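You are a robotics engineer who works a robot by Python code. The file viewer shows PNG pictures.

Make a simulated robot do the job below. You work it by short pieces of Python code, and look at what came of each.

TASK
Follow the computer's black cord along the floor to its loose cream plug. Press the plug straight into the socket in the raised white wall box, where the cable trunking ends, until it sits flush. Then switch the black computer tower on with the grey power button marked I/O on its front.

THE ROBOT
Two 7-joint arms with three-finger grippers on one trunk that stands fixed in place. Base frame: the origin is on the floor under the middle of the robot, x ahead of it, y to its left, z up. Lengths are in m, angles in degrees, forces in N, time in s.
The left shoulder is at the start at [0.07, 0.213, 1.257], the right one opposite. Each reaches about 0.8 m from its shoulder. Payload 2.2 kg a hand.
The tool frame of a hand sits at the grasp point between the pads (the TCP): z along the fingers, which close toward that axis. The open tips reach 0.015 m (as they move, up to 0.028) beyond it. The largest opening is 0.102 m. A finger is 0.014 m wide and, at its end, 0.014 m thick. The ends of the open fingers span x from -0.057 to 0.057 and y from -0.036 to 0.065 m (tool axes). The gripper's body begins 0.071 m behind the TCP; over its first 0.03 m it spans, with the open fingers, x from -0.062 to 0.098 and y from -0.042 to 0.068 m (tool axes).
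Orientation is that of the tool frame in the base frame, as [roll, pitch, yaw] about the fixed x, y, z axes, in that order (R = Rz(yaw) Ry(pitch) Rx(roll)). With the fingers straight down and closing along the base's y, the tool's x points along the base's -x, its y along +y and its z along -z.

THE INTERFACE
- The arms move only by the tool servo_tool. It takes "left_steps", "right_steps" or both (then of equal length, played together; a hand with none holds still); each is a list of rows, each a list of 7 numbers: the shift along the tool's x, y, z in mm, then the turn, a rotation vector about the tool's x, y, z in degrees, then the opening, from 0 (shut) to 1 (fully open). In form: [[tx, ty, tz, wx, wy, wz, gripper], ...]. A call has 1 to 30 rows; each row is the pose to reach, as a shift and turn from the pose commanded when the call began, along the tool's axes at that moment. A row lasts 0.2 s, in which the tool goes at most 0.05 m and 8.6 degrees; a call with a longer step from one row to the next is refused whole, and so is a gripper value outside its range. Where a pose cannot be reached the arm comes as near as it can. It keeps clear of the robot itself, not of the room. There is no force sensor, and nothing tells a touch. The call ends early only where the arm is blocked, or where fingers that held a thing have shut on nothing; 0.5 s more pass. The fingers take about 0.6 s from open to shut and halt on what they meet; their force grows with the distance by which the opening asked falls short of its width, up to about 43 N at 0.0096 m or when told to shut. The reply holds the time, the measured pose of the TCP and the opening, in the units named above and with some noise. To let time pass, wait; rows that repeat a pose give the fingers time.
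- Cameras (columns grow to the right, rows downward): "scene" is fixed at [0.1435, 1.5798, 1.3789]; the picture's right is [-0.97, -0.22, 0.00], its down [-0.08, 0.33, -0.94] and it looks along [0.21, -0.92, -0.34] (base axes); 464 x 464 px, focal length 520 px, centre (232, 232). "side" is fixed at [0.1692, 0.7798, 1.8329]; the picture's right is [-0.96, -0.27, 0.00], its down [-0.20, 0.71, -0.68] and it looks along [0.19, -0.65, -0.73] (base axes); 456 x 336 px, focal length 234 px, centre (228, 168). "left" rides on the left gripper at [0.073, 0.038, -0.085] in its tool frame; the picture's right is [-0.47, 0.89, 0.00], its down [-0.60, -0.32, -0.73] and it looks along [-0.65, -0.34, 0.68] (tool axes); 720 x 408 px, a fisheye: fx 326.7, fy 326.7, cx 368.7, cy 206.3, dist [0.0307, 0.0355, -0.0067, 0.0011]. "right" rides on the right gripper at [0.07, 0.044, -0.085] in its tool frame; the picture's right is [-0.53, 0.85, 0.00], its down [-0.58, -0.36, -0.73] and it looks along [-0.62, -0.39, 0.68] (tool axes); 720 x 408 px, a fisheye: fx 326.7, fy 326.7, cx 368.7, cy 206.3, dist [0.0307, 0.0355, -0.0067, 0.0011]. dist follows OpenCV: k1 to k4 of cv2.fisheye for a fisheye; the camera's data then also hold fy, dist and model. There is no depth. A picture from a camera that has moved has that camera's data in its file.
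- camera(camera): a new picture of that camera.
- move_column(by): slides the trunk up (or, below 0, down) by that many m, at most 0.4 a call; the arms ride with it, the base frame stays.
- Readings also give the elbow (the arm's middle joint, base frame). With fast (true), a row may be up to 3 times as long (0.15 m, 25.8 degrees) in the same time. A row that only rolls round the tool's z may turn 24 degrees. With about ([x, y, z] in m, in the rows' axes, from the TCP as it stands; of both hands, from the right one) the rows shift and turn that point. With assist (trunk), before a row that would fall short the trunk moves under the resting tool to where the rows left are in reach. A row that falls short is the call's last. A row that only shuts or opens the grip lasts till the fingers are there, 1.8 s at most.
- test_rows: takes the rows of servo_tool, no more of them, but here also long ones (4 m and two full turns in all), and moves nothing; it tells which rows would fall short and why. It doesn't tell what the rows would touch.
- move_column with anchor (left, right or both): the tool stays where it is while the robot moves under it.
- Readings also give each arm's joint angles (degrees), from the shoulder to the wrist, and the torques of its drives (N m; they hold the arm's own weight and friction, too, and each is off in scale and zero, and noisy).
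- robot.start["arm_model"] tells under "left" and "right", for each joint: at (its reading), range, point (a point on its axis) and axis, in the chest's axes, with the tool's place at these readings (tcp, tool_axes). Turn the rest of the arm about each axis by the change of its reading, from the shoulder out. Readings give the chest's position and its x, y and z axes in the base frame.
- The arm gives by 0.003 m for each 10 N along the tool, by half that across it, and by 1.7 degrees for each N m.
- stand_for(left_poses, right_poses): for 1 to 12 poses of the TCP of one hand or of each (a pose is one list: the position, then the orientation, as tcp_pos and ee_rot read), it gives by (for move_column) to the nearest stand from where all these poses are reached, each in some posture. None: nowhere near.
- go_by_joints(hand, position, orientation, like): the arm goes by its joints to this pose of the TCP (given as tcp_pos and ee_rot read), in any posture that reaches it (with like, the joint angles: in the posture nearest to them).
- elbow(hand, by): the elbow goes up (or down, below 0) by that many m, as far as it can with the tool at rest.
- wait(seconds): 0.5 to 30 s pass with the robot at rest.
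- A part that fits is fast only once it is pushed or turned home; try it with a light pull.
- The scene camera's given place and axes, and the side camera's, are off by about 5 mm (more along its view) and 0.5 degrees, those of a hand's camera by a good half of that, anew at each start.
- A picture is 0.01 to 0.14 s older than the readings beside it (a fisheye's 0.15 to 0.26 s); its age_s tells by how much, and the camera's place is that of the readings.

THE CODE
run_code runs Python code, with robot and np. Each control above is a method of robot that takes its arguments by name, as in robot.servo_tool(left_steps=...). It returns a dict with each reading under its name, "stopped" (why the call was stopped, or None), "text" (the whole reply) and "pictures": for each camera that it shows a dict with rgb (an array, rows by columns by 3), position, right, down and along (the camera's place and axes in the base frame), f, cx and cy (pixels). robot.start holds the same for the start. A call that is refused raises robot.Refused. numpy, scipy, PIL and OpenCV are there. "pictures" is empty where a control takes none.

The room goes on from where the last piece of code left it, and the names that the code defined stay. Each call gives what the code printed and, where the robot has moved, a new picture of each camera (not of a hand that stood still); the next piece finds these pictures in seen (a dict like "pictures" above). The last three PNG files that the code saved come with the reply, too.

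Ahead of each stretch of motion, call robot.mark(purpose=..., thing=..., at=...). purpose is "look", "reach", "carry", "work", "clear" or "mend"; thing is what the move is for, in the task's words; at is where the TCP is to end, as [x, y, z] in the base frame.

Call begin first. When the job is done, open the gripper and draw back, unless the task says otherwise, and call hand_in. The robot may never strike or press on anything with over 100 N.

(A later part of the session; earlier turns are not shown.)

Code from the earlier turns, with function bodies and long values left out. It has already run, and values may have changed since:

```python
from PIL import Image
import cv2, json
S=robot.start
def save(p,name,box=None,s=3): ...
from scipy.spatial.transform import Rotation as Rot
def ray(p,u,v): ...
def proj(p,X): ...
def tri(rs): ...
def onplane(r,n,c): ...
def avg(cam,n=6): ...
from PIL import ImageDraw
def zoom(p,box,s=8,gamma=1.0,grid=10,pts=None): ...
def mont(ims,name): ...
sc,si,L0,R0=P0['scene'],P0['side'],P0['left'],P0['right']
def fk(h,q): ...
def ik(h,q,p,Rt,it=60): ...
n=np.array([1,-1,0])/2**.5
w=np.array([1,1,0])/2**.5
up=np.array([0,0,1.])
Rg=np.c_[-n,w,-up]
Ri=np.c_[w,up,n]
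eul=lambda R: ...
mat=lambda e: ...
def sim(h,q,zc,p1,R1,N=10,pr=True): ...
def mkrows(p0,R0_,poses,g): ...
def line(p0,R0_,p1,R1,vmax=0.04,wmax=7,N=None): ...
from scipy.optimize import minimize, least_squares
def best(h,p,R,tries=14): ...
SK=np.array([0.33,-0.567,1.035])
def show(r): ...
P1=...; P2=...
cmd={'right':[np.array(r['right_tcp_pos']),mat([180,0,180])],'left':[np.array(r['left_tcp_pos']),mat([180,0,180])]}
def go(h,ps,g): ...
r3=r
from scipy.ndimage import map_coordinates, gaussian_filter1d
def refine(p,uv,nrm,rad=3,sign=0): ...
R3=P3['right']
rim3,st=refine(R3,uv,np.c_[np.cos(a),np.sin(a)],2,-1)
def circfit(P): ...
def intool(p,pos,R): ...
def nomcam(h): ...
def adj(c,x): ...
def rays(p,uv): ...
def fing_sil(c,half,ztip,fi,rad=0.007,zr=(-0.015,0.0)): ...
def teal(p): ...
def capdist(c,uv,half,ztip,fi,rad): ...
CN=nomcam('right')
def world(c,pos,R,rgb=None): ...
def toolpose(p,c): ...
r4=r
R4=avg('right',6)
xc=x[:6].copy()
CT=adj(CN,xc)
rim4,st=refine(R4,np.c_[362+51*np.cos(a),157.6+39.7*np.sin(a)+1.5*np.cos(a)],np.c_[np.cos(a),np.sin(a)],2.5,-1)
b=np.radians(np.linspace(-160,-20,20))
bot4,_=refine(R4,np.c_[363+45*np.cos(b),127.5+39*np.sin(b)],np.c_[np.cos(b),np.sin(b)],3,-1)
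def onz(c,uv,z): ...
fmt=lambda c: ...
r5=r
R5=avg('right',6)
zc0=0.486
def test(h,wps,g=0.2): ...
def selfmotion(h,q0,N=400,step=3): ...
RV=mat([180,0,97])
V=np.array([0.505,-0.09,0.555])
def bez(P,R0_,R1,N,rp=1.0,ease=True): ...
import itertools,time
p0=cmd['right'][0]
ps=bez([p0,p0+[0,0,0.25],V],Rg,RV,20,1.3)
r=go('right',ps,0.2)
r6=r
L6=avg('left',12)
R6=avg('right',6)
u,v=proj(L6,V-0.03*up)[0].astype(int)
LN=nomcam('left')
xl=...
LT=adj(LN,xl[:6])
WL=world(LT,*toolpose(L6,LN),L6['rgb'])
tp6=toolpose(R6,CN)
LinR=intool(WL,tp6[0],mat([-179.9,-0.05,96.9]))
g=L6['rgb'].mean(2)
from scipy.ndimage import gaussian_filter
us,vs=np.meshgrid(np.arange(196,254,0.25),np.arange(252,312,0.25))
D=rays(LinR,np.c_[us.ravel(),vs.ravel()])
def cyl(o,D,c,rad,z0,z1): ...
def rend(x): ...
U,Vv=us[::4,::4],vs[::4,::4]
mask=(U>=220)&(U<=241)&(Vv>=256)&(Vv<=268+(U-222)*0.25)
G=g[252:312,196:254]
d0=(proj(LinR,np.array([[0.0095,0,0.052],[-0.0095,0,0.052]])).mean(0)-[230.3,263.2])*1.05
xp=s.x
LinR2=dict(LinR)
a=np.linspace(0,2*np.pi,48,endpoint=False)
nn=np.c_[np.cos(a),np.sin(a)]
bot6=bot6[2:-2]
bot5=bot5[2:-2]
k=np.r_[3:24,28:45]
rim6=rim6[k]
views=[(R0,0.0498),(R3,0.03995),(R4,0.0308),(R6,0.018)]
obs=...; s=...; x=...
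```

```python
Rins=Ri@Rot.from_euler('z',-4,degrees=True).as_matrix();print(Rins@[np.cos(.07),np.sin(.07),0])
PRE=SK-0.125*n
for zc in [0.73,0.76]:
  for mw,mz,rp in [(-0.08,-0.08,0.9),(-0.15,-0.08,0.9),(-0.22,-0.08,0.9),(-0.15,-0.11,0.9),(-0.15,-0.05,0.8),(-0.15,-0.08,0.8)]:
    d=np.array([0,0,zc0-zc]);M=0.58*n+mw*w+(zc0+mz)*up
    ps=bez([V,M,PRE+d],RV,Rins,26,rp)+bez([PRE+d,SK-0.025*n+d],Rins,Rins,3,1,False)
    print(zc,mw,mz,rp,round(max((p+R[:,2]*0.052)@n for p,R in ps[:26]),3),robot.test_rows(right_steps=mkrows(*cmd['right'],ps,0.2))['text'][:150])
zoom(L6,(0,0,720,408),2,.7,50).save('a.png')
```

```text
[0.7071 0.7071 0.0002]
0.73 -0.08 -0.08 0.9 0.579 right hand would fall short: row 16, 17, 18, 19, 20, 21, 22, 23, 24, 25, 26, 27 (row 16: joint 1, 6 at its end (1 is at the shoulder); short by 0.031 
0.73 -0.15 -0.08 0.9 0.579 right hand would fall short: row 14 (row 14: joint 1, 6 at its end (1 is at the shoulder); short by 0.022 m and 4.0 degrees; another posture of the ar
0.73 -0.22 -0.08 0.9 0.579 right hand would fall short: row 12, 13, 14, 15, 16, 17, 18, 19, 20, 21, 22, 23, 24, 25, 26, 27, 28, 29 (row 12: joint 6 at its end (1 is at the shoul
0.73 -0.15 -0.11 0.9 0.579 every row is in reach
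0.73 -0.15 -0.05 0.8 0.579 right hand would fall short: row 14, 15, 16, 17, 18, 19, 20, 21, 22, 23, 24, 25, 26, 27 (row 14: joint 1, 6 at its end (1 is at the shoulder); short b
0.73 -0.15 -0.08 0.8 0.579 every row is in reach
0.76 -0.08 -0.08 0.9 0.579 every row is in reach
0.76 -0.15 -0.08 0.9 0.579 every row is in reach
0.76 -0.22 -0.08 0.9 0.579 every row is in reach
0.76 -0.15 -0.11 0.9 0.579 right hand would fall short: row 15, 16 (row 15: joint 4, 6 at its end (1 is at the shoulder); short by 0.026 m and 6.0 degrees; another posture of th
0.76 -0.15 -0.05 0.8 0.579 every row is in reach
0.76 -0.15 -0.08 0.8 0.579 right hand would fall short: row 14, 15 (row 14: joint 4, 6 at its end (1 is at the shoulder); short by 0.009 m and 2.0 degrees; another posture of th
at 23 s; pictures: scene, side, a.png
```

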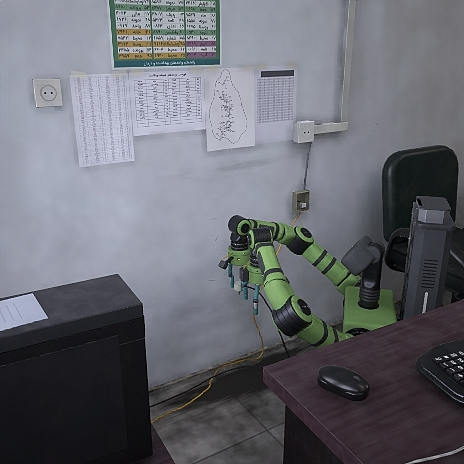

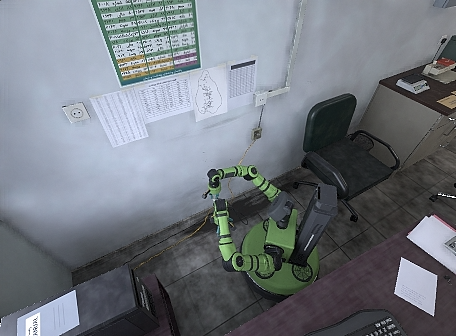

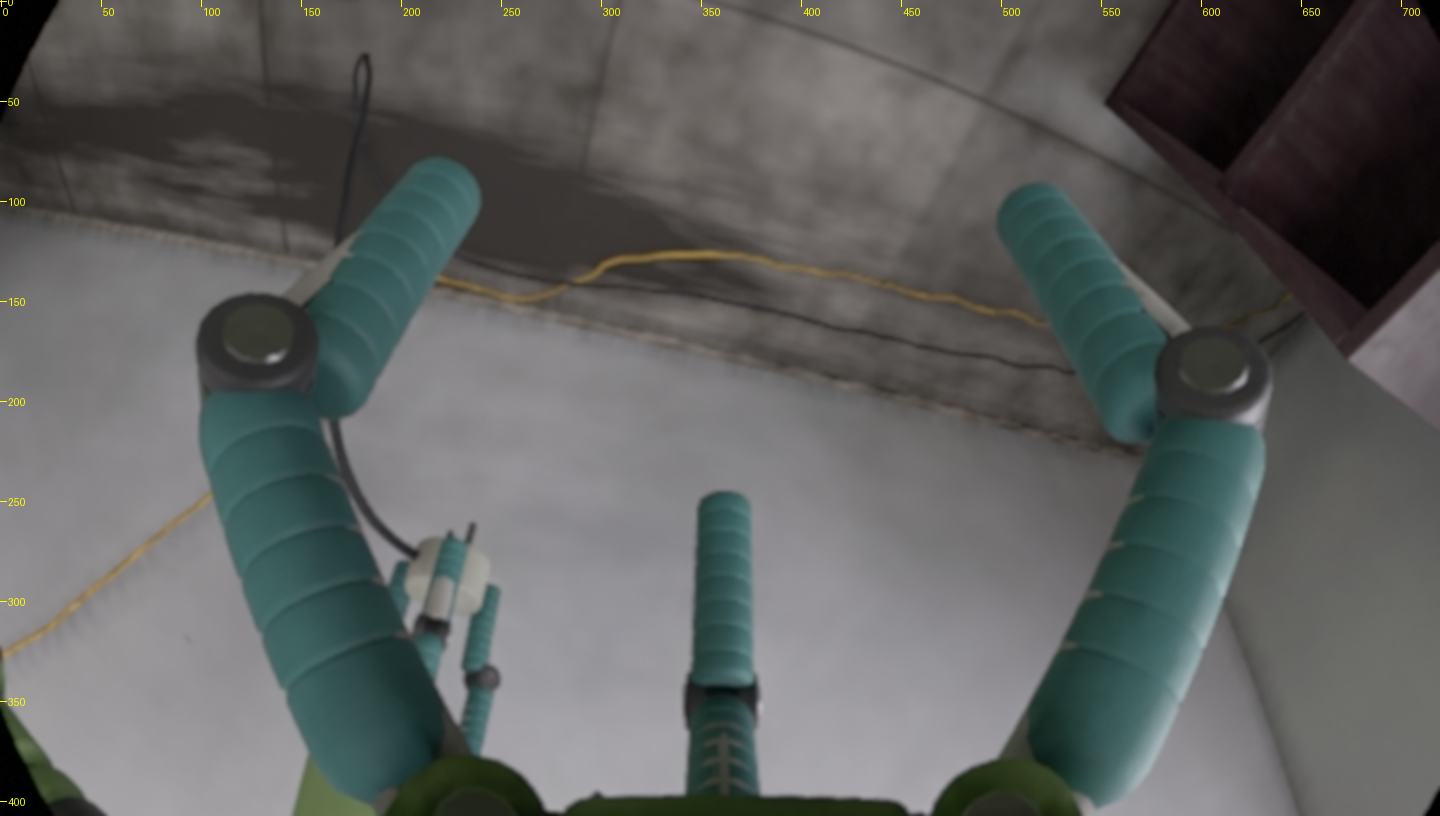

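```python
robot.mark(purpose='carry',thing='cream plug',at=list(map(float,PRE)))
r=robot.move_column(by=0.274);show(r);r7=r
for h in cmd: cmd[h][0]=cmd[h][0]+[0,0,0.274]
print(cmd['right'][0])
P7={c:avg(c,5) for c in ['left','right']}
M=0.58*n-0.15*w+(0.76-0.08)*up
ps=bez([cmd['right'][0],M,PRE],RV,Rins,26,0.9)
print(robot.test_rows(right_steps=mkrows(*cmd['right'],ps+bez([PRE,SK-0.025*n],Rins,Rins,3,1,False),0.2))['text'])
```

```text
stopped None t 26.4 chest [-0.0007, -0.0002, 0.761]
left [0.3918, 0.1333, 0.8724] [179.9, 0.0, -179.9] 0.1002 q [134.2, 31.1, -88.5, 86.0, -51.1, 114.8, -115.6] tq [13.57, -1.42, 5.58, -2.69, 0.16, 0.08, 0.1] elb [0.263, 0.3473, 0.9523]
right [0.5048, -0.09, 0.8273] [-180.0, -0.1, 96.8] 0.0359 q [127.7, 14.8, -100.1, 59.7, -58.0, 108.1, -50.0] tq [10.58, 0.72, 7.22, -2.26, -0.05, 0.15, 0.0] elb [0.311, -0.2627, 0.9405]
[ 0.505 -0.09   0.829]
every row is in reach
at 26 s; pictures: scene, right, left, side
```

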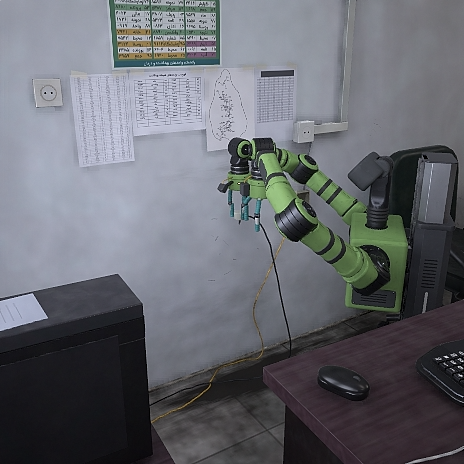

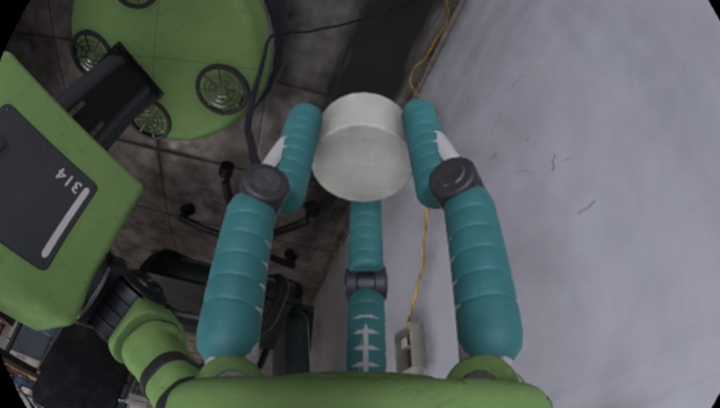

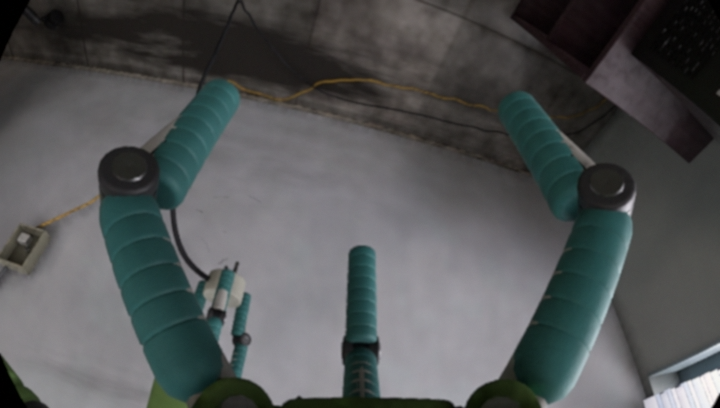

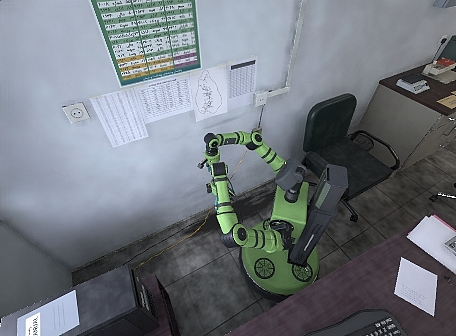

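```python
r=go('right',ps,0.2);r8=r
time.sleep(1)
R8=avg('right',8)
zoom(R8,(260,0,480,150),6,1).save('a.png')
```

```text
stopped None t 32.2 chest [0.0, -0.0005, 0.7611]
left [0.3917, 0.1339, 0.872] [-180.0, 0.0, -179.9] 0.1002 q [134.3, 30.9, -88.2, 85.5, -51.2, 115.2, -115.7] tq [14.0, -1.37, 5.71, -2.4, 0.11, 0.04, 0.09] elb [0.2649, 0.3435, 0.9508]
right [0.2405, -0.4775, 1.0347] [90.0, 4.1, 45.2] 0.0359 q [64.3, 112.7, 11.0, 130.2, -113.7, 99.0, -43.4] tq [0.26, 2.9, 3.87, -2.3, -1.35, -1.29, 0.03] elb [-0.0283, -0.4888, 0.8377]
at 33 s; pictures: scene, right, side, a.png
```

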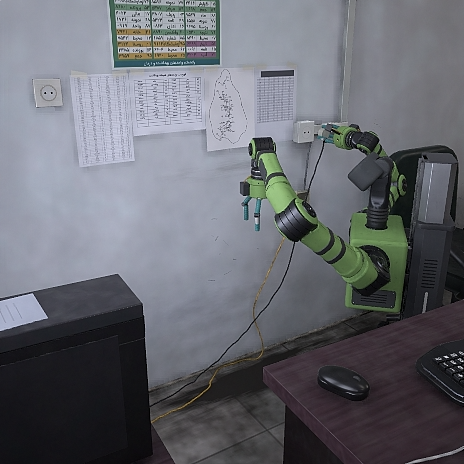

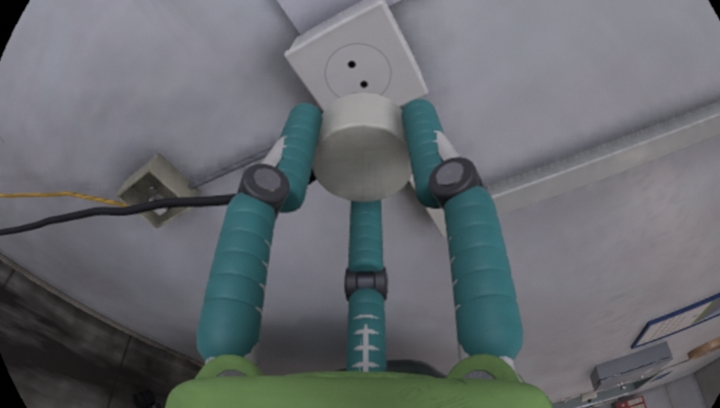

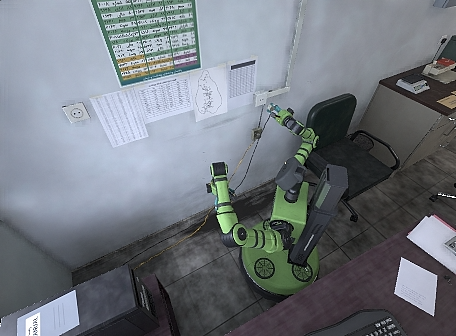

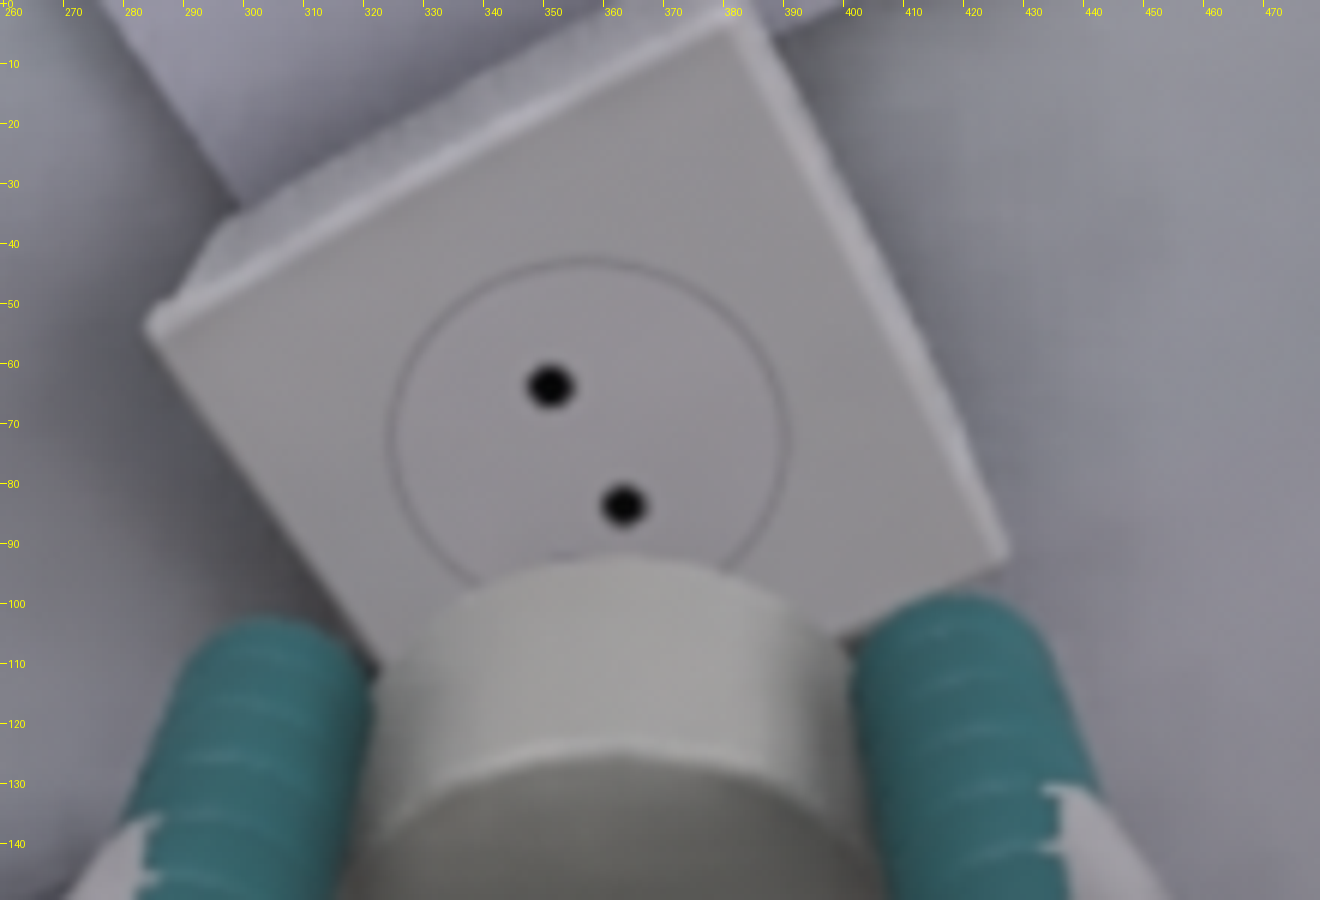

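```python
def blob(p,u,v,rad=6):
    g=np.asarray(p['rgb'],float).mean(2)
    for _ in range(3):
        U,V_=np.meshgrid(np.arange(int(u)-rad-2,int(u)+rad+4),np.arange(int(v)-rad-2,int(v)+rad+4));d=np.hypot(U-u,V_-v);G=g[V_,U]
        bg=np.median(G[(d>rad)&(d<rad+1.5)]);W=np.clip(bg-G,0,None)*(d<=rad);W=np.clip(W-0.1*W.max(),0,None);u=(W*U).sum()/W.sum();v=(W*V_).sum()/W.sum()
    return np.array([u,v])
h8=np.array([blob(R8,351,64),blob(R8,363.5,84)]);h0=np.array([blob(R0,107.6,116.4,3),blob(R0,98.3,115.5,3)]);print(h8,h0)
tp8=toolpose(R8,CN);print(tp8[0],eul(tp8[1]),PRE)
W8=world(CT,*tp8,R8['rgb']);W0=world(CT,np.array([0.4512,-0.178,1.312]),mat([180,0,180]))
H=[]
for i in range(2):
    t=tri([ray(W8,*h8[i]),ray(W0,*h0[i])]);print(t,t[0]@n,t[0]@w);H.append(t[0])
print(np.linalg.norm(H[0]-H[1]))
def ridge(p,uv,nrm,rad=2.5):
    g=np.asarray(p['rgb'],float).mean(2);out=[];t=np.arange(-rad-3,rad+3.01,0.1)
    for a,nn in zip(uv,nrm):
        v=map_coordinates(g,[a[1]+t*nn[1],a[0]+t*nn[0]],order=1,mode='nearest');d=gaussian_filter1d(v-v.mean(),8,order=2);d[abs(t)>rad]=-9;out.append(a+t[d.argmax()]*nn)
    return np.array(out)
a=np.radians(np.linspace(-220,40,50));ring8=ridge(R8,np.c_[357.4+33*np.cos(a),72.8+30*np.sin(a)],np.c_[np.cos(a),np.sin(a)])
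for z in [0.12,0.125,0.13,0.135,0.14]:
    hh=onz(CT,h8,z)*1000;d=hh[0]-hh[1];print(z,hh.mean(0)[:2],round(np.linalg.norm(d),2),round(np.degrees(np.arctan2(d[1],d[0])),2),fmt(circfit(onz(CT,ring8,z))))
def edge(p,A,B,N=20,rad=2,sign=0):
    A=np.array(A,float);B=np.array(B,float);d=(B-A)/np.linalg.norm(B-A)
    return refine(p,np.linspace(A,B,N),[np.array([-d[1],d[0]])]*N,rad,sign)[0]
E8={'bottom':edge(R8,(286,59),(319,106),sign=-1),'top':edge(R8,(390,11),(426,87),sign=1),'near':edge(R8,(292,53.5),(376,6),sign=-1),'far':edge(R8,(401,104),(425,94),sign=-1)}
for k,e in E8.items():
    P=onz(CT,e,0.128)[:,:2]*1000;c=P.mean(0);u_,s_,vt=np.linalg.svd(P-c);print(k,c,np.degrees(np.arctan2(vt[0,1],vt[0,0]))%90,s_[1]/len(P)**.5)
bot8,_=refine(R8,bot6,np.c_[np.cos(b),np.sin(b)][2:-2],2,0);rim8,_=refine(R8,rim6,nn[np.r_[3:24,28:45]],2.5,0)
print(np.median(bot8-bot6,0),np.median((rim8-rim6)[:21],0))
mont([zoom(R8,(290,30,430,210),5,1,pts=np.r_[ring8,h8,bot6,rim6]),zoom(R6,(290,30,430,210),5,1,pts=np.r_[bot6,rim6])],'a.png')
```

```text
[[351.3002  63.974 ]
 [363.5379  83.8535]] [[107.8134 116.6385]
 [ 98.4789 115.737 ]]
[ 0.2405 -0.4775  1.0337] [89.9996  4.1008 45.1354] [ 0.2416 -0.4786  1.035 ]
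(array([ 0.337 , -0.5803,  1.0188]), [0.0013, 0.0013]) 0.6486093672335328 -0.1720570255299969
(array([ 0.3239, -0.5931,  1.0191]), [0.0011, 0.0011]) 0.6484226809789311 -0.19036213781779823
0.018307990127764556
0.12 [-6.6561 -9.6999] 16.58 3.93 (array([-6.7, -9.7]), np.float64(21.69), np.float64(0.07))
0.125 [ -8.4018 -10.9837] 16.98 3.93 (array([ -8.4, -11. ]), np.float64(22.22), np.float64(0.07))
0.13 [-10.1476 -12.2675] 17.39 3.93 (array([-10.2, -12.3]), np.float64(22.75), np.float64(0.08))
0.135 [-11.8933 -13.5513] 17.79 3.93 (array([-11.9, -13.6]), np.float64(23.28), np.float64(0.08))
0.14 [-13.639  -14.8351] 18.2 3.93 (array([-13.7, -14.9]), np.float64(23.81), np.float64(0.08))
bottom [  6.5044 -47.0592] 4.319055337613378 0.051706782878192525
top [-12.1022  27.4387] 4.766828025570732 0.22671798333826215
near [26.4872 -7.2817] 4.156563291996719 0.03921718559088506
far [-47.3171  11.5645] 1.5336984155144222 0.15366311089490292
[-0.0409  0.3892] [ 0.0866 -0.0793]
at 33 s; pictures: a.png
```

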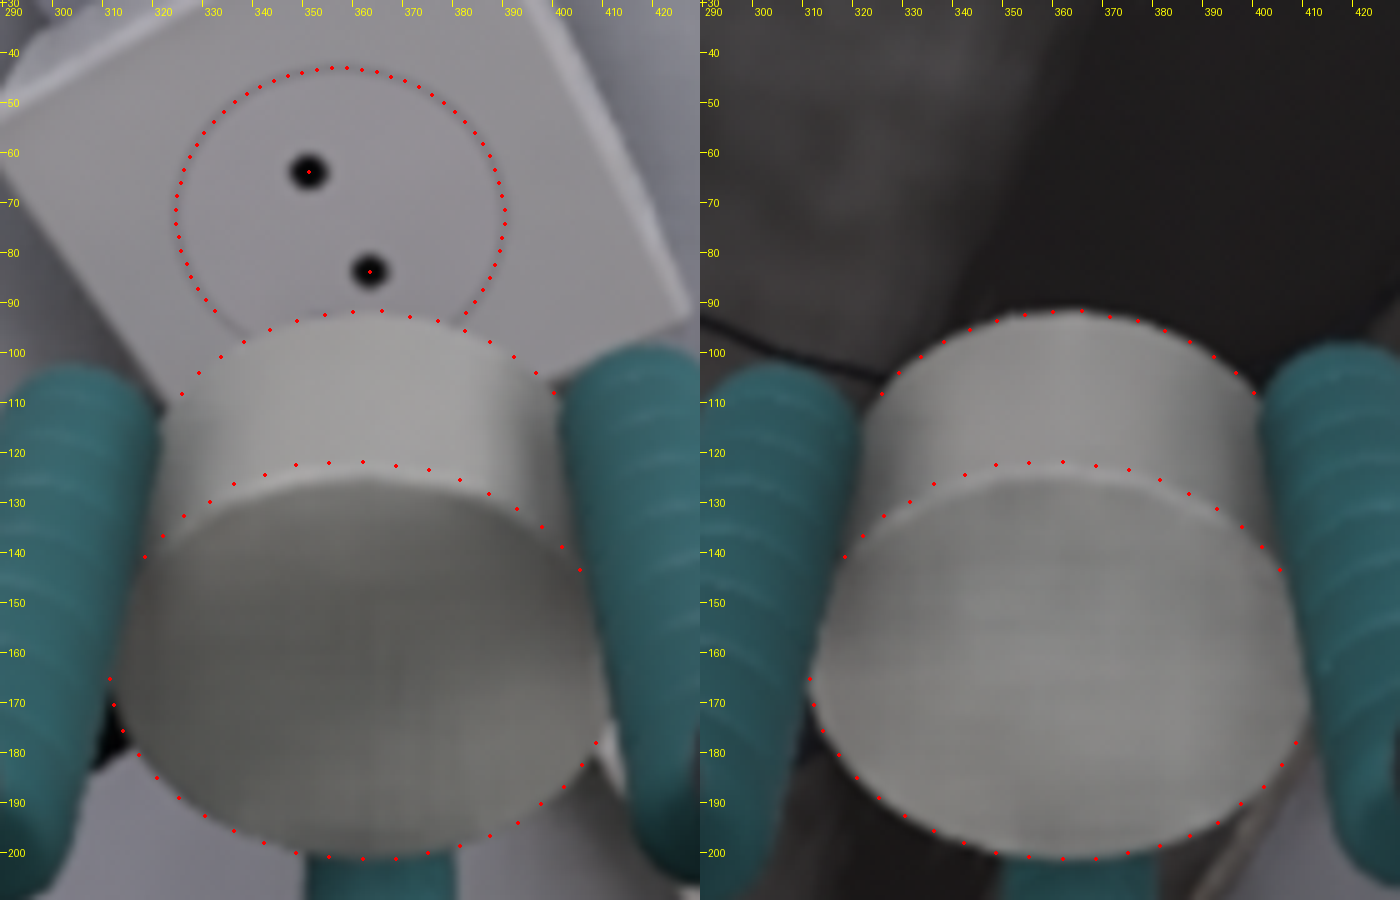

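```python
def mkview(name,h,p,rd=None):
    pos,R=toolpose(p,CN if h=='right' else LN)
    if rd is not None:
        pos=(pos+np.array(rd[0]))/2;R=Rot.from_matrix([R,mat(rd[1])]).mean().as_matrix()
    return dict(name=name,h=h,rgb=np.asarray(p['rgb'],float),pos=pos,R=R)
rd=lambda r,h:(r[h+'_tcp_pos'],r[h+'_ee_rot'])
VW={v['name']:v for v in [mkview('R0','right',R0,rd(S,'right')),mkview('R1','right',P1['right'],([0.4502,-0.1789,0.9132],[180,0,180])),mkview('R2','right',P2['right'],([0.4513,-0.1776,0.5421],[180,0,180])),
 mkview('R3','right',R3,rd(r3,'right')),mkview('R4','right',R4,rd(r4,'right')),mkview('R5','right',R5,rd(r5,'right')),mkview('R6','right',R6,rd(r6,'right')),mkview('R7','right',P7['right'],rd(r7,'right')),mkview('R8','right',R8,rd(r8,'right')),
 mkview('L0','left',L0,rd(S,'left')),mkview('L1','left',P1['left'],([0.3928,0.1334,0.9708],[180,0,-179.9])),mkview('L2','left',P2['left'],([0.3917,0.132,0.6011],[180,0,180])),mkview('L7','left',P7['left'],rd(r7,'left'))]}
CAM={'right':adj(CN,[-3.7,-0.5,-3,*xc[3:]]),'left':adj(LN,[-4.8,-2,0,*xl[3:6]])}
def wc(v): return world(CAM[v['h']],v['pos'],v['R'],v['rgb'])
def rect(v,O,A,B,na,nb):
    X=O+np.arange(na)[None,:,None]*A+np.arange(nb)[:,None,None]*B;uv=proj(wc(v),X.reshape(-1,3)).astype(np.float32).reshape(nb,na,2)
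    return cv2.remap(v['rgb'].astype(np.float32),uv[...,0],uv[...,1],cv2.INTER_CUBIC),uv
def toim(a,t,g=.7):
    im=Image.fromarray((np.clip(a/255,0,1)**g*255).astype(np.uint8));ImageDraw.Draw(im).text((3,3),t,fill='yellow');return im
def grid(ims,nc,name):
    W,H_=ims[0].size;m=Image.new('RGB',(W*nc,H_*-(-len(ims)//nc)))
    for i,im in enumerate(ims):m.paste(im,(i%nc*W,i//nc*H_))
    m.save(name)
grid([toim(rect(VW[k],0.70*n+0.9*w+1.5*up,-w*.003,-up*.003,480,500)[0],k) for k in ['R0','R1','R2','R6','R7','R8','L0','L1']],4,'a.png')
grid([toim(rect(VW[k],0.70*n+0.9*w,-w*.002,-n*.002,550,350)[0]*1.6,k) for k in ['R2','R3','R4','R5','R6','L2']],3,'b.png')
```

```text
at 33 s; pictures: a.png, b.png
```

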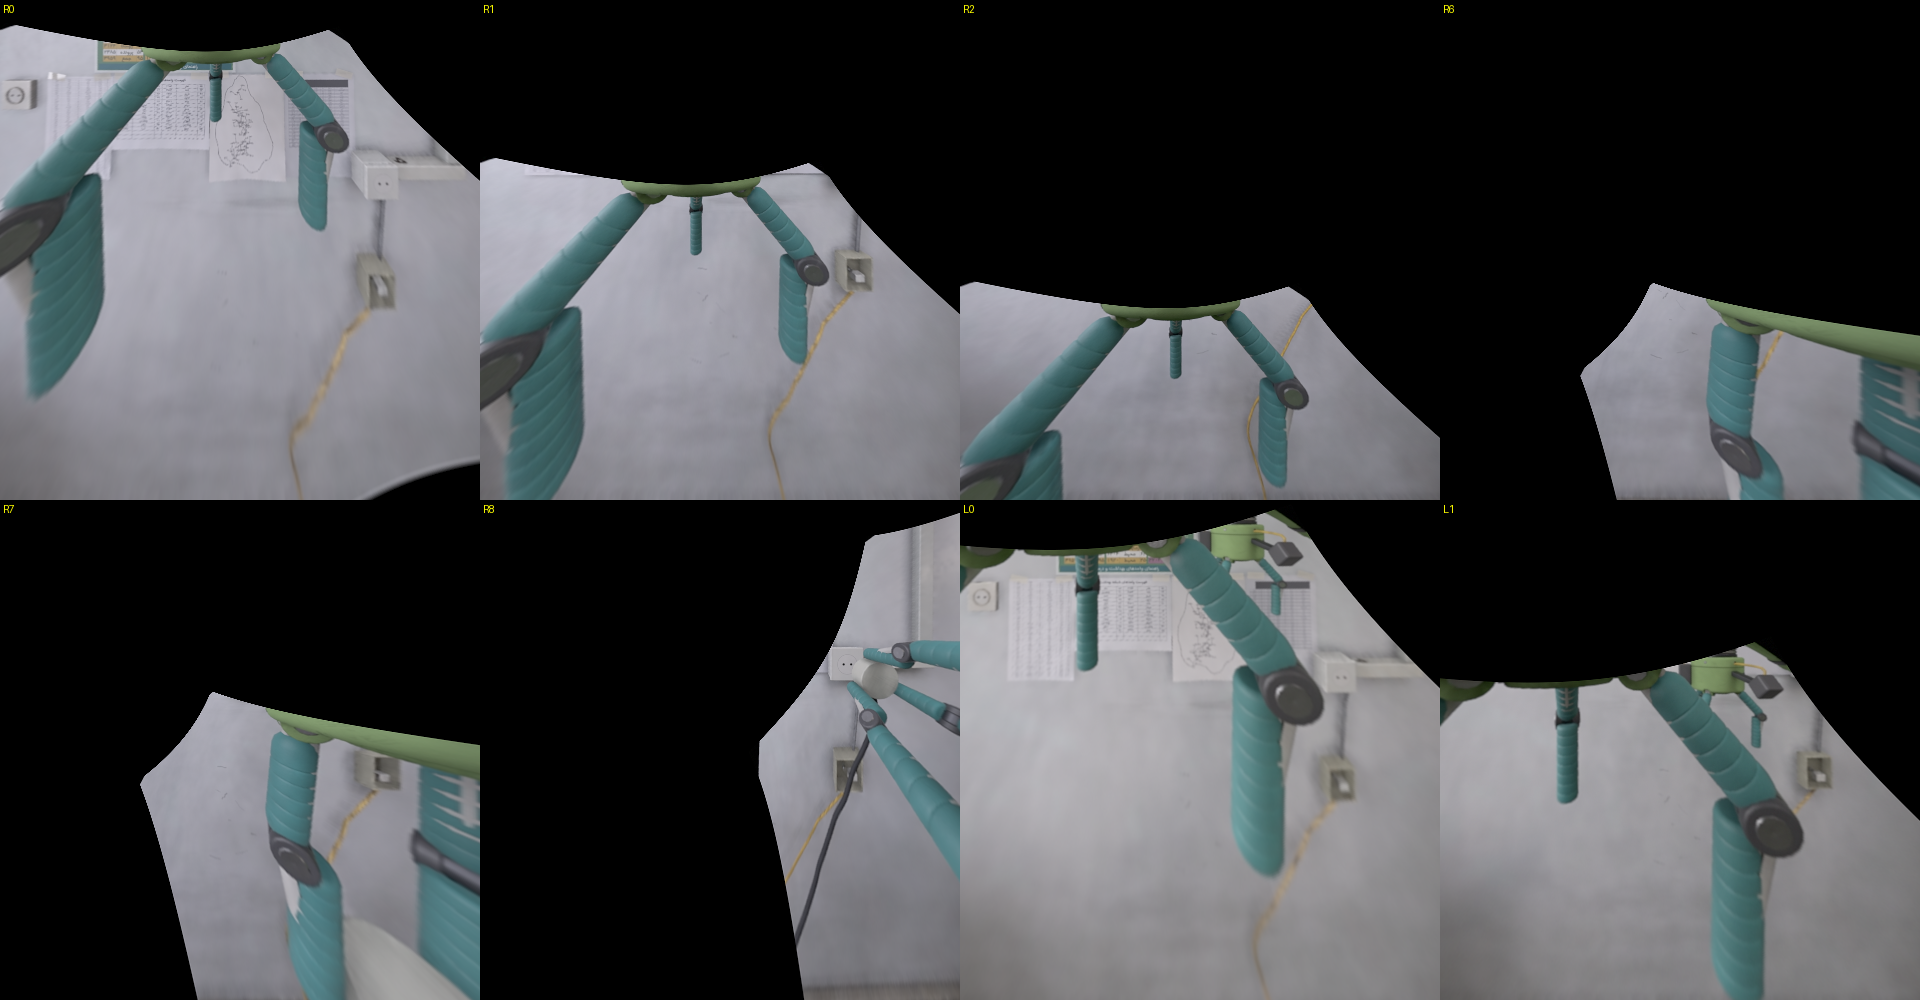

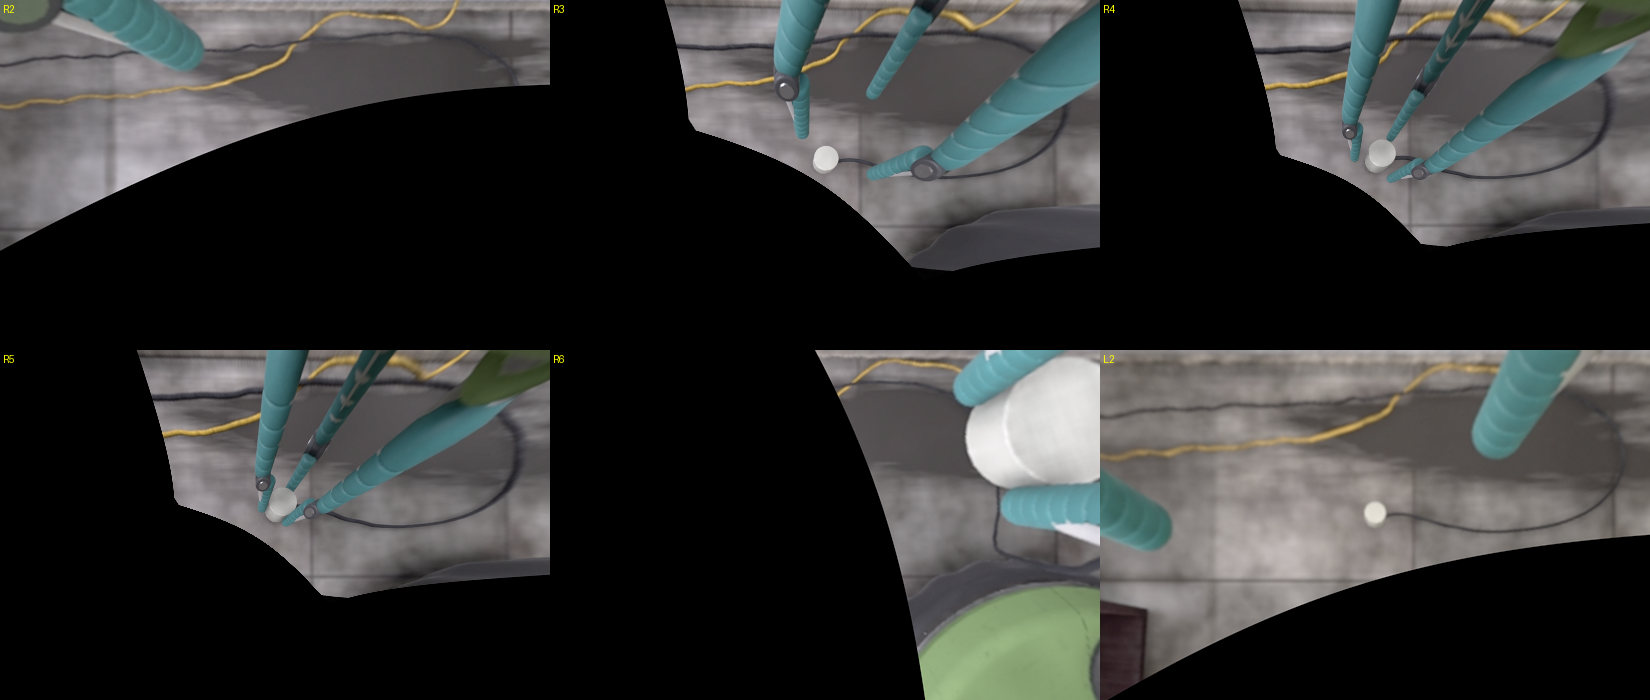

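```python
def mkmask(v):
    a=cv2.GaussianBlur(v['rgb'].astype(np.float32),(0,0),1);m=((a[...,1]-a[...,0])>7).astype(np.uint8)
    m=cv2.morphologyEx(m,cv2.MORPH_OPEN,np.ones((3,3)));m=cv2.morphologyEx(m,cv2.MORPH_CLOSE,np.ones((31,31)));m=cv2.dilate(m,np.ones((15,15)))
    m|=cv2.dilate(((a[...,0]-a[...,2])>20).astype(np.uint8),np.ones((7,7)))
    k=v['name']
    kn={'R3':[(182,170),(537,160)],'R4':[(218,173),(500,166)]}.get(k,[(265,184),(455,180)] if k[0]=='R' and int(k[1:])>=5 else [(136,178),(586,163)] if k[0]=='R' else [(129,172),(606,187)])
    for c in kn:cv2.circle(m,c,38,1,-1);cv2.circle(m,(c[0]+(22 if c[0]<360 else -22),c[1]-35),22,1,-1)
    if k=='R3':cv2.circle(m,(380,64),50,1,-1);cv2.line(m,(350,80),(265,125),1,30)
    if k[0]=='R' and int(k[1:])>=4:cv2.circle(m,(362,145),66,1,-1);cv2.line(m,(315,170),(130,225),1,26)
    if k in('R6','R7'):m[:,:290]=1;m[200:,:400]=1
    if k=='R7':cv2.line(m,(270,35),(420,0),1,20)
    if k=='L7':cv2.rectangle(m,(150,0),(330,110),1,-1);cv2.rectangle(m,(150,200),(270,408),1,-1)
    if k[0]=='L':m[240:,:170]=1
    U,V_=np.meshgrid(np.arange(720),np.arange(408));m[np.hypot(U-368.7,V_-206.3)>365]=1;m[:3]=1;m[365:]=1;m[:,:3]=1;m[:,-3:]=1
    return (1-m).astype(np.float32)
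def matches(names,O,A,B,na,nb,half,step,extra=None,sig=(1.5,7)):
    ims={}
    X=O+np.arange(na)[None,:,None]*A+np.arange(nb)[:,None,None]*B
    for k in names:
        im,uv=rect(VW[k],O,A,B,na,nb);m=cv2.remap(mkmask(VW[k]),uv[...,0],uv[...,1],cv2.INTER_NEAREST)
        if extra:m=m*extra(k,X)
        m=m.astype(np.float32);g=np.log(np.clip(im.mean(2),5,None)).astype(np.float32)
        G=lambda s:cv2.GaussianBlur(g*m,(0,0),s)/np.maximum(cv2.GaussianBlur(m,(0,0),s),1e-3)
        ims[k]=((G(sig[0])-G(sig[1]))*m,cv2.erode(m,np.ones((7,7))))
    out=[];sr=7
    for j in range(half+sr,nb-half-sr,step):
        for i in range(half+sr,na-half-sr,step):
            ok=[k for k in names if ims[k][1][j-half:j+half+1,i-half:i+half+1].min()>0]
            if len(ok)<2:continue
            ok.sort(key=lambda k:np.linalg.norm(wc(VW[k])['position']-X[j,i]))
            for ka,kb in zip(ok[:-1],ok[1:]):
                T=ims[ka][0][j-half:j+half+1,i-half:i+half+1]
                if T.std()<0.006:continue
                C=cv2.matchTemplate(ims[kb][0][j-half-sr:j+half+sr+1,i-half-sr:i+half+sr+1],T,cv2.TM_CCOEFF_NORMED)
                y,x_=np.unravel_index(C.argmax(),C.shape)
                if C.max()<0.85 or min(y,x_)<1 or max(y,x_)>2*sr-1:continue
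                c=C[y-1:y+2,x_-1:x_+2].astype(float);gr=np.array([c[1,2]-c[1,0],c[2,1]-c[0,1]])/2;hxy=(c[2,2]+c[0,0]-c[0,2]-c[2,0])/4
                Hs=-np.array([[c[1,2]+c[1,0]-2*c[1,1],hxy],[hxy,c[2,1]+c[0,1]-2*c[1,1]]])
                if np.linalg.eigvalsh(Hs)[0]<=1e-4:continue
                d=np.linalg.solve(Hs,gr)
                if abs(d).max()>1.5:continue
                d+=[x_-sr,y-sr];Xa=X[j,i];Xb=Xa+d[0]*A+d[1]*B;cb=wc(VW[kb])
                Jp=np.linalg.inv(np.c_[(proj(cb,Xb+A)-proj(cb,Xb))[0],(proj(cb,Xb+B)-proj(cb,Xb))[0]])
                cov=np.linalg.inv(Hs)*(1.01-C.max())/4+0.25**2*Jp@Jp.T
                Wt=np.linalg.inv(np.linalg.cholesky(cov))@np.array([A/(A@A),B/(B@B)])
                out.append((ka,kb,proj(wc(VW[ka]),Xa)[0],proj(cb,Xb)[0],Wt))
    return out
MF=matches(['R1','R2','R3','R4','R5','R6','R7','L1','L2','L7'],0.68*n+1.1*w,-w*.002,-n*.002,900,330,14,16,lambda k,X:(np.hypot(X[...,0],X[...,1])>0.34)&~((k in('R3','R4','R5'))&(X@w<0.18)&(X@n<0.32)))
MW=matches(['R0','R1','R2','R6','R7','L0','L1','L7'],0.70*n+0.8*w+1.4*up,-w*.0015,-up*.0015,620,680,18,20)
from collections import Counter
print(Counter(m[:2] for m in MF),Counter(m[:2] for m in MW))
mont([zoom(R8,(105,140,210,240),5,.8),zoom(VW['R1'],tuple(int(t) for t in np.r_[proj(wc(VW['R1']),0.68*n-0.2*w+0.72*up)[0]-40,proj(wc(VW['R1']),0.68*n-0.2*w+0.72*up)[0]+40]),6,.8),zoom(R0,(150,30,210,80),8,.8)],'a.png')
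```

```text
Counter({('L7', 'L1'): 175, ('L2', 'L7'): 132, ('R5', 'R3'): 69, ('L2', 'L1'): 53, ('R2', 'L2'): 41, ('R1', 'L1'): 29, ('R2', 'R1'): 22, ('L7', 'R1'): 18, ('R5', 'L2'): 16, ('L2', 'R1'): 14, ('R2', 'L1'): 10, ('R4', 'R5'): 8, ('R3', 'L2'): 7, ('R1', 'L7'): 5, ('L1', 'R1'): 5, ('R2', 'L7'): 5, ('R2', 'R7'): 3, ('R6', 'L2'): 3, ('R3', 'R2'): 2, ('R3', 'R6'): 2, ('R4', 'R2'): 1, ('R7', 'L1'): 1, ('R5', 'R2'): 1, ('R3', 'L7'): 1}) Counter({('R0', 'L0'): 47, ('R1', 'L1'): 8, ('R7', 'R1'): 4, ('L1', 'R0'): 3, ('R6', 'R7'): 2, ('R7', 'L1'): 1, ('R2', 'R6'): 1})
at 33 s; pictures: a.png
```

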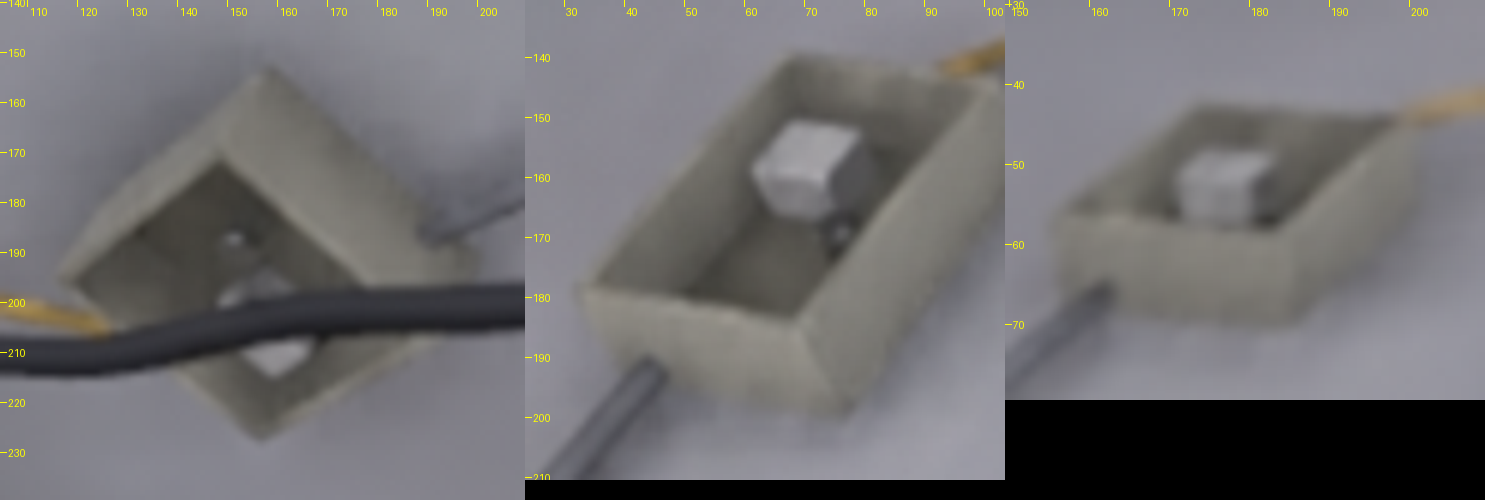

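```python
hL0=np.array([blob(L0,73.5,175,2),blob(L0,66.5,173.5,2)]);print(hL0)
PT=[({'R8':h8[0],'R0':h0[0],'L0':hL0[0]},0.2),({'R8':h8[1],'R0':h0[1],'L0':hL0[1]},0.2),
 ({'R8':(148.5,171.3),'R1':(68.8,183.8),'R0':(183.5,58.2)},0.5),({'R8':(151.5,187.2),'R1':(76.3,169.3)},0.7),({'R8':(119.5,195.5),'R1':(99,144.8),'R0':(197.5,44.5)},0.8),({'R8':(157,227.8),'R1':(67.3,138.8),'R0':(173.2,42)},0.7)]
def group(M):
    G={}
    for ka,kb,ua,ub,Wt in M:G.setdefault((ka,kb),[]).append((ua,ub,Wt))
    return {k:[np.array(z) for z in zip(*v)] for k,v in G.items()}
GF,GW=group(MF),group(MW);fobs=[o for o in obs if o[0]<3]
def BA(fw):
    names=list(VW);NV=len(names)
    def cams(x):
        C={'right':adj(CN,x[:6]),'left':adj(LN,x[6:12])};out={}
        for i,k in enumerate(names):
            v=VW[k];d=x[20+6*i:26+6*i];out[k]=world(C[v['h']],v['pos']+d[:3]/1000,Rot.from_rotvec(np.radians(d[3:])).as_matrix()@v['R'])
        return C,out
    def hit(c,uv,nn,d):
        D=rays(c,uv);return c['position']+D*((d-c['position']@nn)/(D@nn))[:,None]
    def res(x,parts=False):
        C,cs=cams(x);o=[]
        nw=Rot.from_euler('z',x[13],degrees=True).apply(n)
        for G,nn,d in((GF,up,0),(GW,nw,x[12]/1000)):
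            o.append(np.concatenate([np.einsum('nij,nj->ni',Wt,hit(cs[a],ua,nn,d)-hit(cs[b_],ub,nn,d)).ravel()*min(1,(15/len(ua))**.5) for (a,b_),(ua,ub,Wt) in G.items()]))
        X=x[20+6*NV:].reshape(-1,3)/1000
        o.append(np.concatenate([(proj(cs[k],X[i])[0]-uv)/sg for i,(ob_,sg) in enumerate(PT) for k,uv in ob_.items()]))
        o.append((x[20:20+6*NV].reshape(-1,6)/[.5,.5,.5,.07,.07,.07]).ravel());o.append(x[:12]/([3]*3+[.4]*3+[3]*3+[.4]*3))
        o.append(np.concatenate([capdist(C['right'],e,views[j][1]+x[14]/1000,x[16+j]/1000,fi,x[15]/1000) for j,fi,e in fobs])*fw);o.append([(x[14]-1)/0.5,x[19]])
        return o if parts else np.concatenate(o)
    X0=np.array([tri([ray(wc(VW[k]),*uv) for k,uv in ob_.items()])[0] for ob_,_ in PT])*1000
    x0=np.r_[xc,xl[:6],700,0,1,6.6,17,24,28,0,np.zeros(6*NV),X0.ravel()]
    s=least_squares(res,x0,loss='soft_l1',max_nfev=25,x_scale='jac');x=s.x;sd=np.sqrt(np.diag(np.linalg.pinv(s.jac.T@s.jac)))
    print('R',x[:6].round(2),sd[:6].round(2),'\nL',x[6:12].round(2),'\nwall',x[12:14].round(2),'fing',x[14:19].round(2),[round(float(np.std(p)),2) for p in res(x,True)])
    X=x[20+6*NV:].reshape(-1,3)/1000;c=X[:2].mean(0);print('socket',c,round(c@n,4),round(c@w,4),np.linalg.norm(X[0]-X[1]),sd[20+6*NV:23+6*NV])
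    return x,cams(x),c
xa,ca,sa=BA(0.02);xb,cb,sb=BA(2)
print(dict(zip(VW,xb[20:20+6*len(VW)].reshape(-1,6).round(2).tolist())))
for C in (ca[0]['right'],cb[0]['right']):
    for z in [0.028,0.031,0.034]:print('tool bot',z,fmt(circfit(onz(C,bot8,z))),fmt(circfit(onz(C,rim6,z-0.023))))
```

```text
[[ 72.9833 174.461 ]
 [ 66.5921 172.8137]]
R [-3.7  -0.92 -2.82 -0.18 -0.09 -0.12] [0.8  0.83 0.68 0.06 0.07 0.14] 
L [-7.56 -2.78  0.06 -0.19  0.12 -0.14] 
wall [698.78  -0.14] fing [ 0.99  6.8  14.56 21.7  24.95] [0.65, 0.65, 0.38, 0.99, 0.7, 0.01, 0.01]
socket [ 0.3315 -0.5954  1.0164] 0.6554 -0.1866 0.019144434245191903 [0.8748 1.5201 0.8636]
R [-3.17 -0.02 -2.97 -0.15 -0.13 -0.2 ] [0.36 0.24 0.61 0.05 0.06 0.06] 
L [-4.31  0.83  1.57  0.04 -0.13 -0.26] 
wall [698.93  -0.24] fing [ 0.75  6.67 15.16 22.43 25.9 ] [0.65, 0.63, 0.32, 0.93, 0.55, 0.39, 0.25]
socket [ 0.3317 -0.5951  1.0171] 0.6553 -0.1862 0.019182498021805047 [0.6102 1.2486 0.6763]
{'R0': [0.16, -0.69, 0.21, 0.06, -0.04, 0.0], 'R1': [0.15, 0.16, -0.16, -0.06, -0.12, -0.06], 'R2': [-0.18, 0.02, 0.61, 0.0, 0.02, -0.1], 'R3': [-0.71, -0.07, -0.27, -0.02, 0.02, 0.14], 'R4': [0.06, 0.31, 2.64, -0.04, 0.03, -0.01], 'R5': [0.12, -0.21, -1.16, 0.08, -0.06, 0.04], 'R6': [0.1, 0.12, -0.11, 0.02, 0.01, 0.01], 'R7': [-0.09, -0.01, -0.11, -0.0, -0.0, -0.0], 'R8': [0.03, 0.1, -0.25, 0.01, 0.02, 0.0], 'L0': [0.16, 0.29, -0.04, -0.03, 0.01, 0.05], 'L1': [-0.34, -0.06, 0.94, 0.03, 0.0, -0.01], 'L2': [-0.21, 0.05, -0.32, 0.02, 0.03, 0.04], 'L7': [0.63, -0.25, -0.18, -0.03, -0.07, -0.08]}
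tool bot 0.028 (array([1.1, 0. ]), np.float64(18.85), np.float64(0.22)) (array([1.7, 0. ]), np.float64(18.94), np.float64(0.18))
tool bot 0.031 (array([-0.6, -1.1]), np.float64(19.34), np.float64(0.22)) (array([-0.4, -1.4]), np.float64(19.55), np.float64(0.18))
tool bot 0.034 (array([-2.2, -2.2]), np.float64(19.82), np.float64(0.23)) (array([-2.5, -2.8]), np.float64(20.16), np.float64(0.19))
tool bot 0.028 (array([1.4, 0.9]), np.float64(18.87), np.float64(0.22)) (array([1.9, 0.9]), np.float64(18.99), np.float64(0.18))
tool bot 0.031 (array([-0.3, -0.2]), np.float64(19.36), np.float64(0.22)) (array([-0.2, -0.5]), np.float64(19.6), np.float64(0.19))
tool bot 0.034 (array([-2. , -1.3]), np.float64(19.85), np.float64(0.23)) (array([-2.2, -1.9]), np.float64(20.21), np.float64(0.19))
at 33 s; pictures: none, as the robot has not moved
```

```python
def qline(p0,R0_,p1,R1,N):
    p0=np.array(p0,float);p1=np.array(p1,float);rv=Rot.from_matrix(R1@R0_.T).as_rotvec();t=np.linspace(0,1,N+1)[1:];s=6*t**2-8*t**3+3*t**4
    return [(p0+a*(p1-p0),Rot.from_rotvec(rv*a).as_matrix()@R0_) for a in s]
CT2=adj(CN,(xa[:6]+2*xb[:6])/3)
T=0.593*n-0.1858*w+1.0178*up
robot.mark(purpose='carry',thing='cream plug',at=list(map(float,T)))
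r=go('right',qline(*cmd['right'],T,Rins,9),0.2);r9=r
time.sleep(1)
R9=avg('right',10);S9=avg('scene',10);Si9=avg('side',10)
zoom(R9,(230,0,500,200),5,1).save('a.png')
mont([zoom(S9,(285,110,345,155),12),zoom(Si9,(245,80,295,125),12)],'b.png')
```

```text
stopped None t 35.0 chest [0.0, -0.0005, 0.7611]
left [0.3918, 0.134, 0.872] [-180.0, 0.0, -179.9] 0.1002 q [134.2, 30.9, -88.2, 85.5, -51.2, 115.2, -115.7] tq [13.86, -2.25, 5.74, -2.6, 0.07, 0.06, 0.09] elb [0.266, 0.3406, 0.9523]
right [0.2887, -0.549, 1.0182] [90.0, 4.1, 45.1] 0.0359 q [82.2, 106.1, -17.1, 123.8, -126.5, 88.9, -51.3] tq [0.7, 0.66, 5.83, -1.49, -1.19, -1.78, -0.04] elb [-0.0006, -0.5065, 0.7988]
at 36 s; pictures: scene, right, side, a.png, b.png
```

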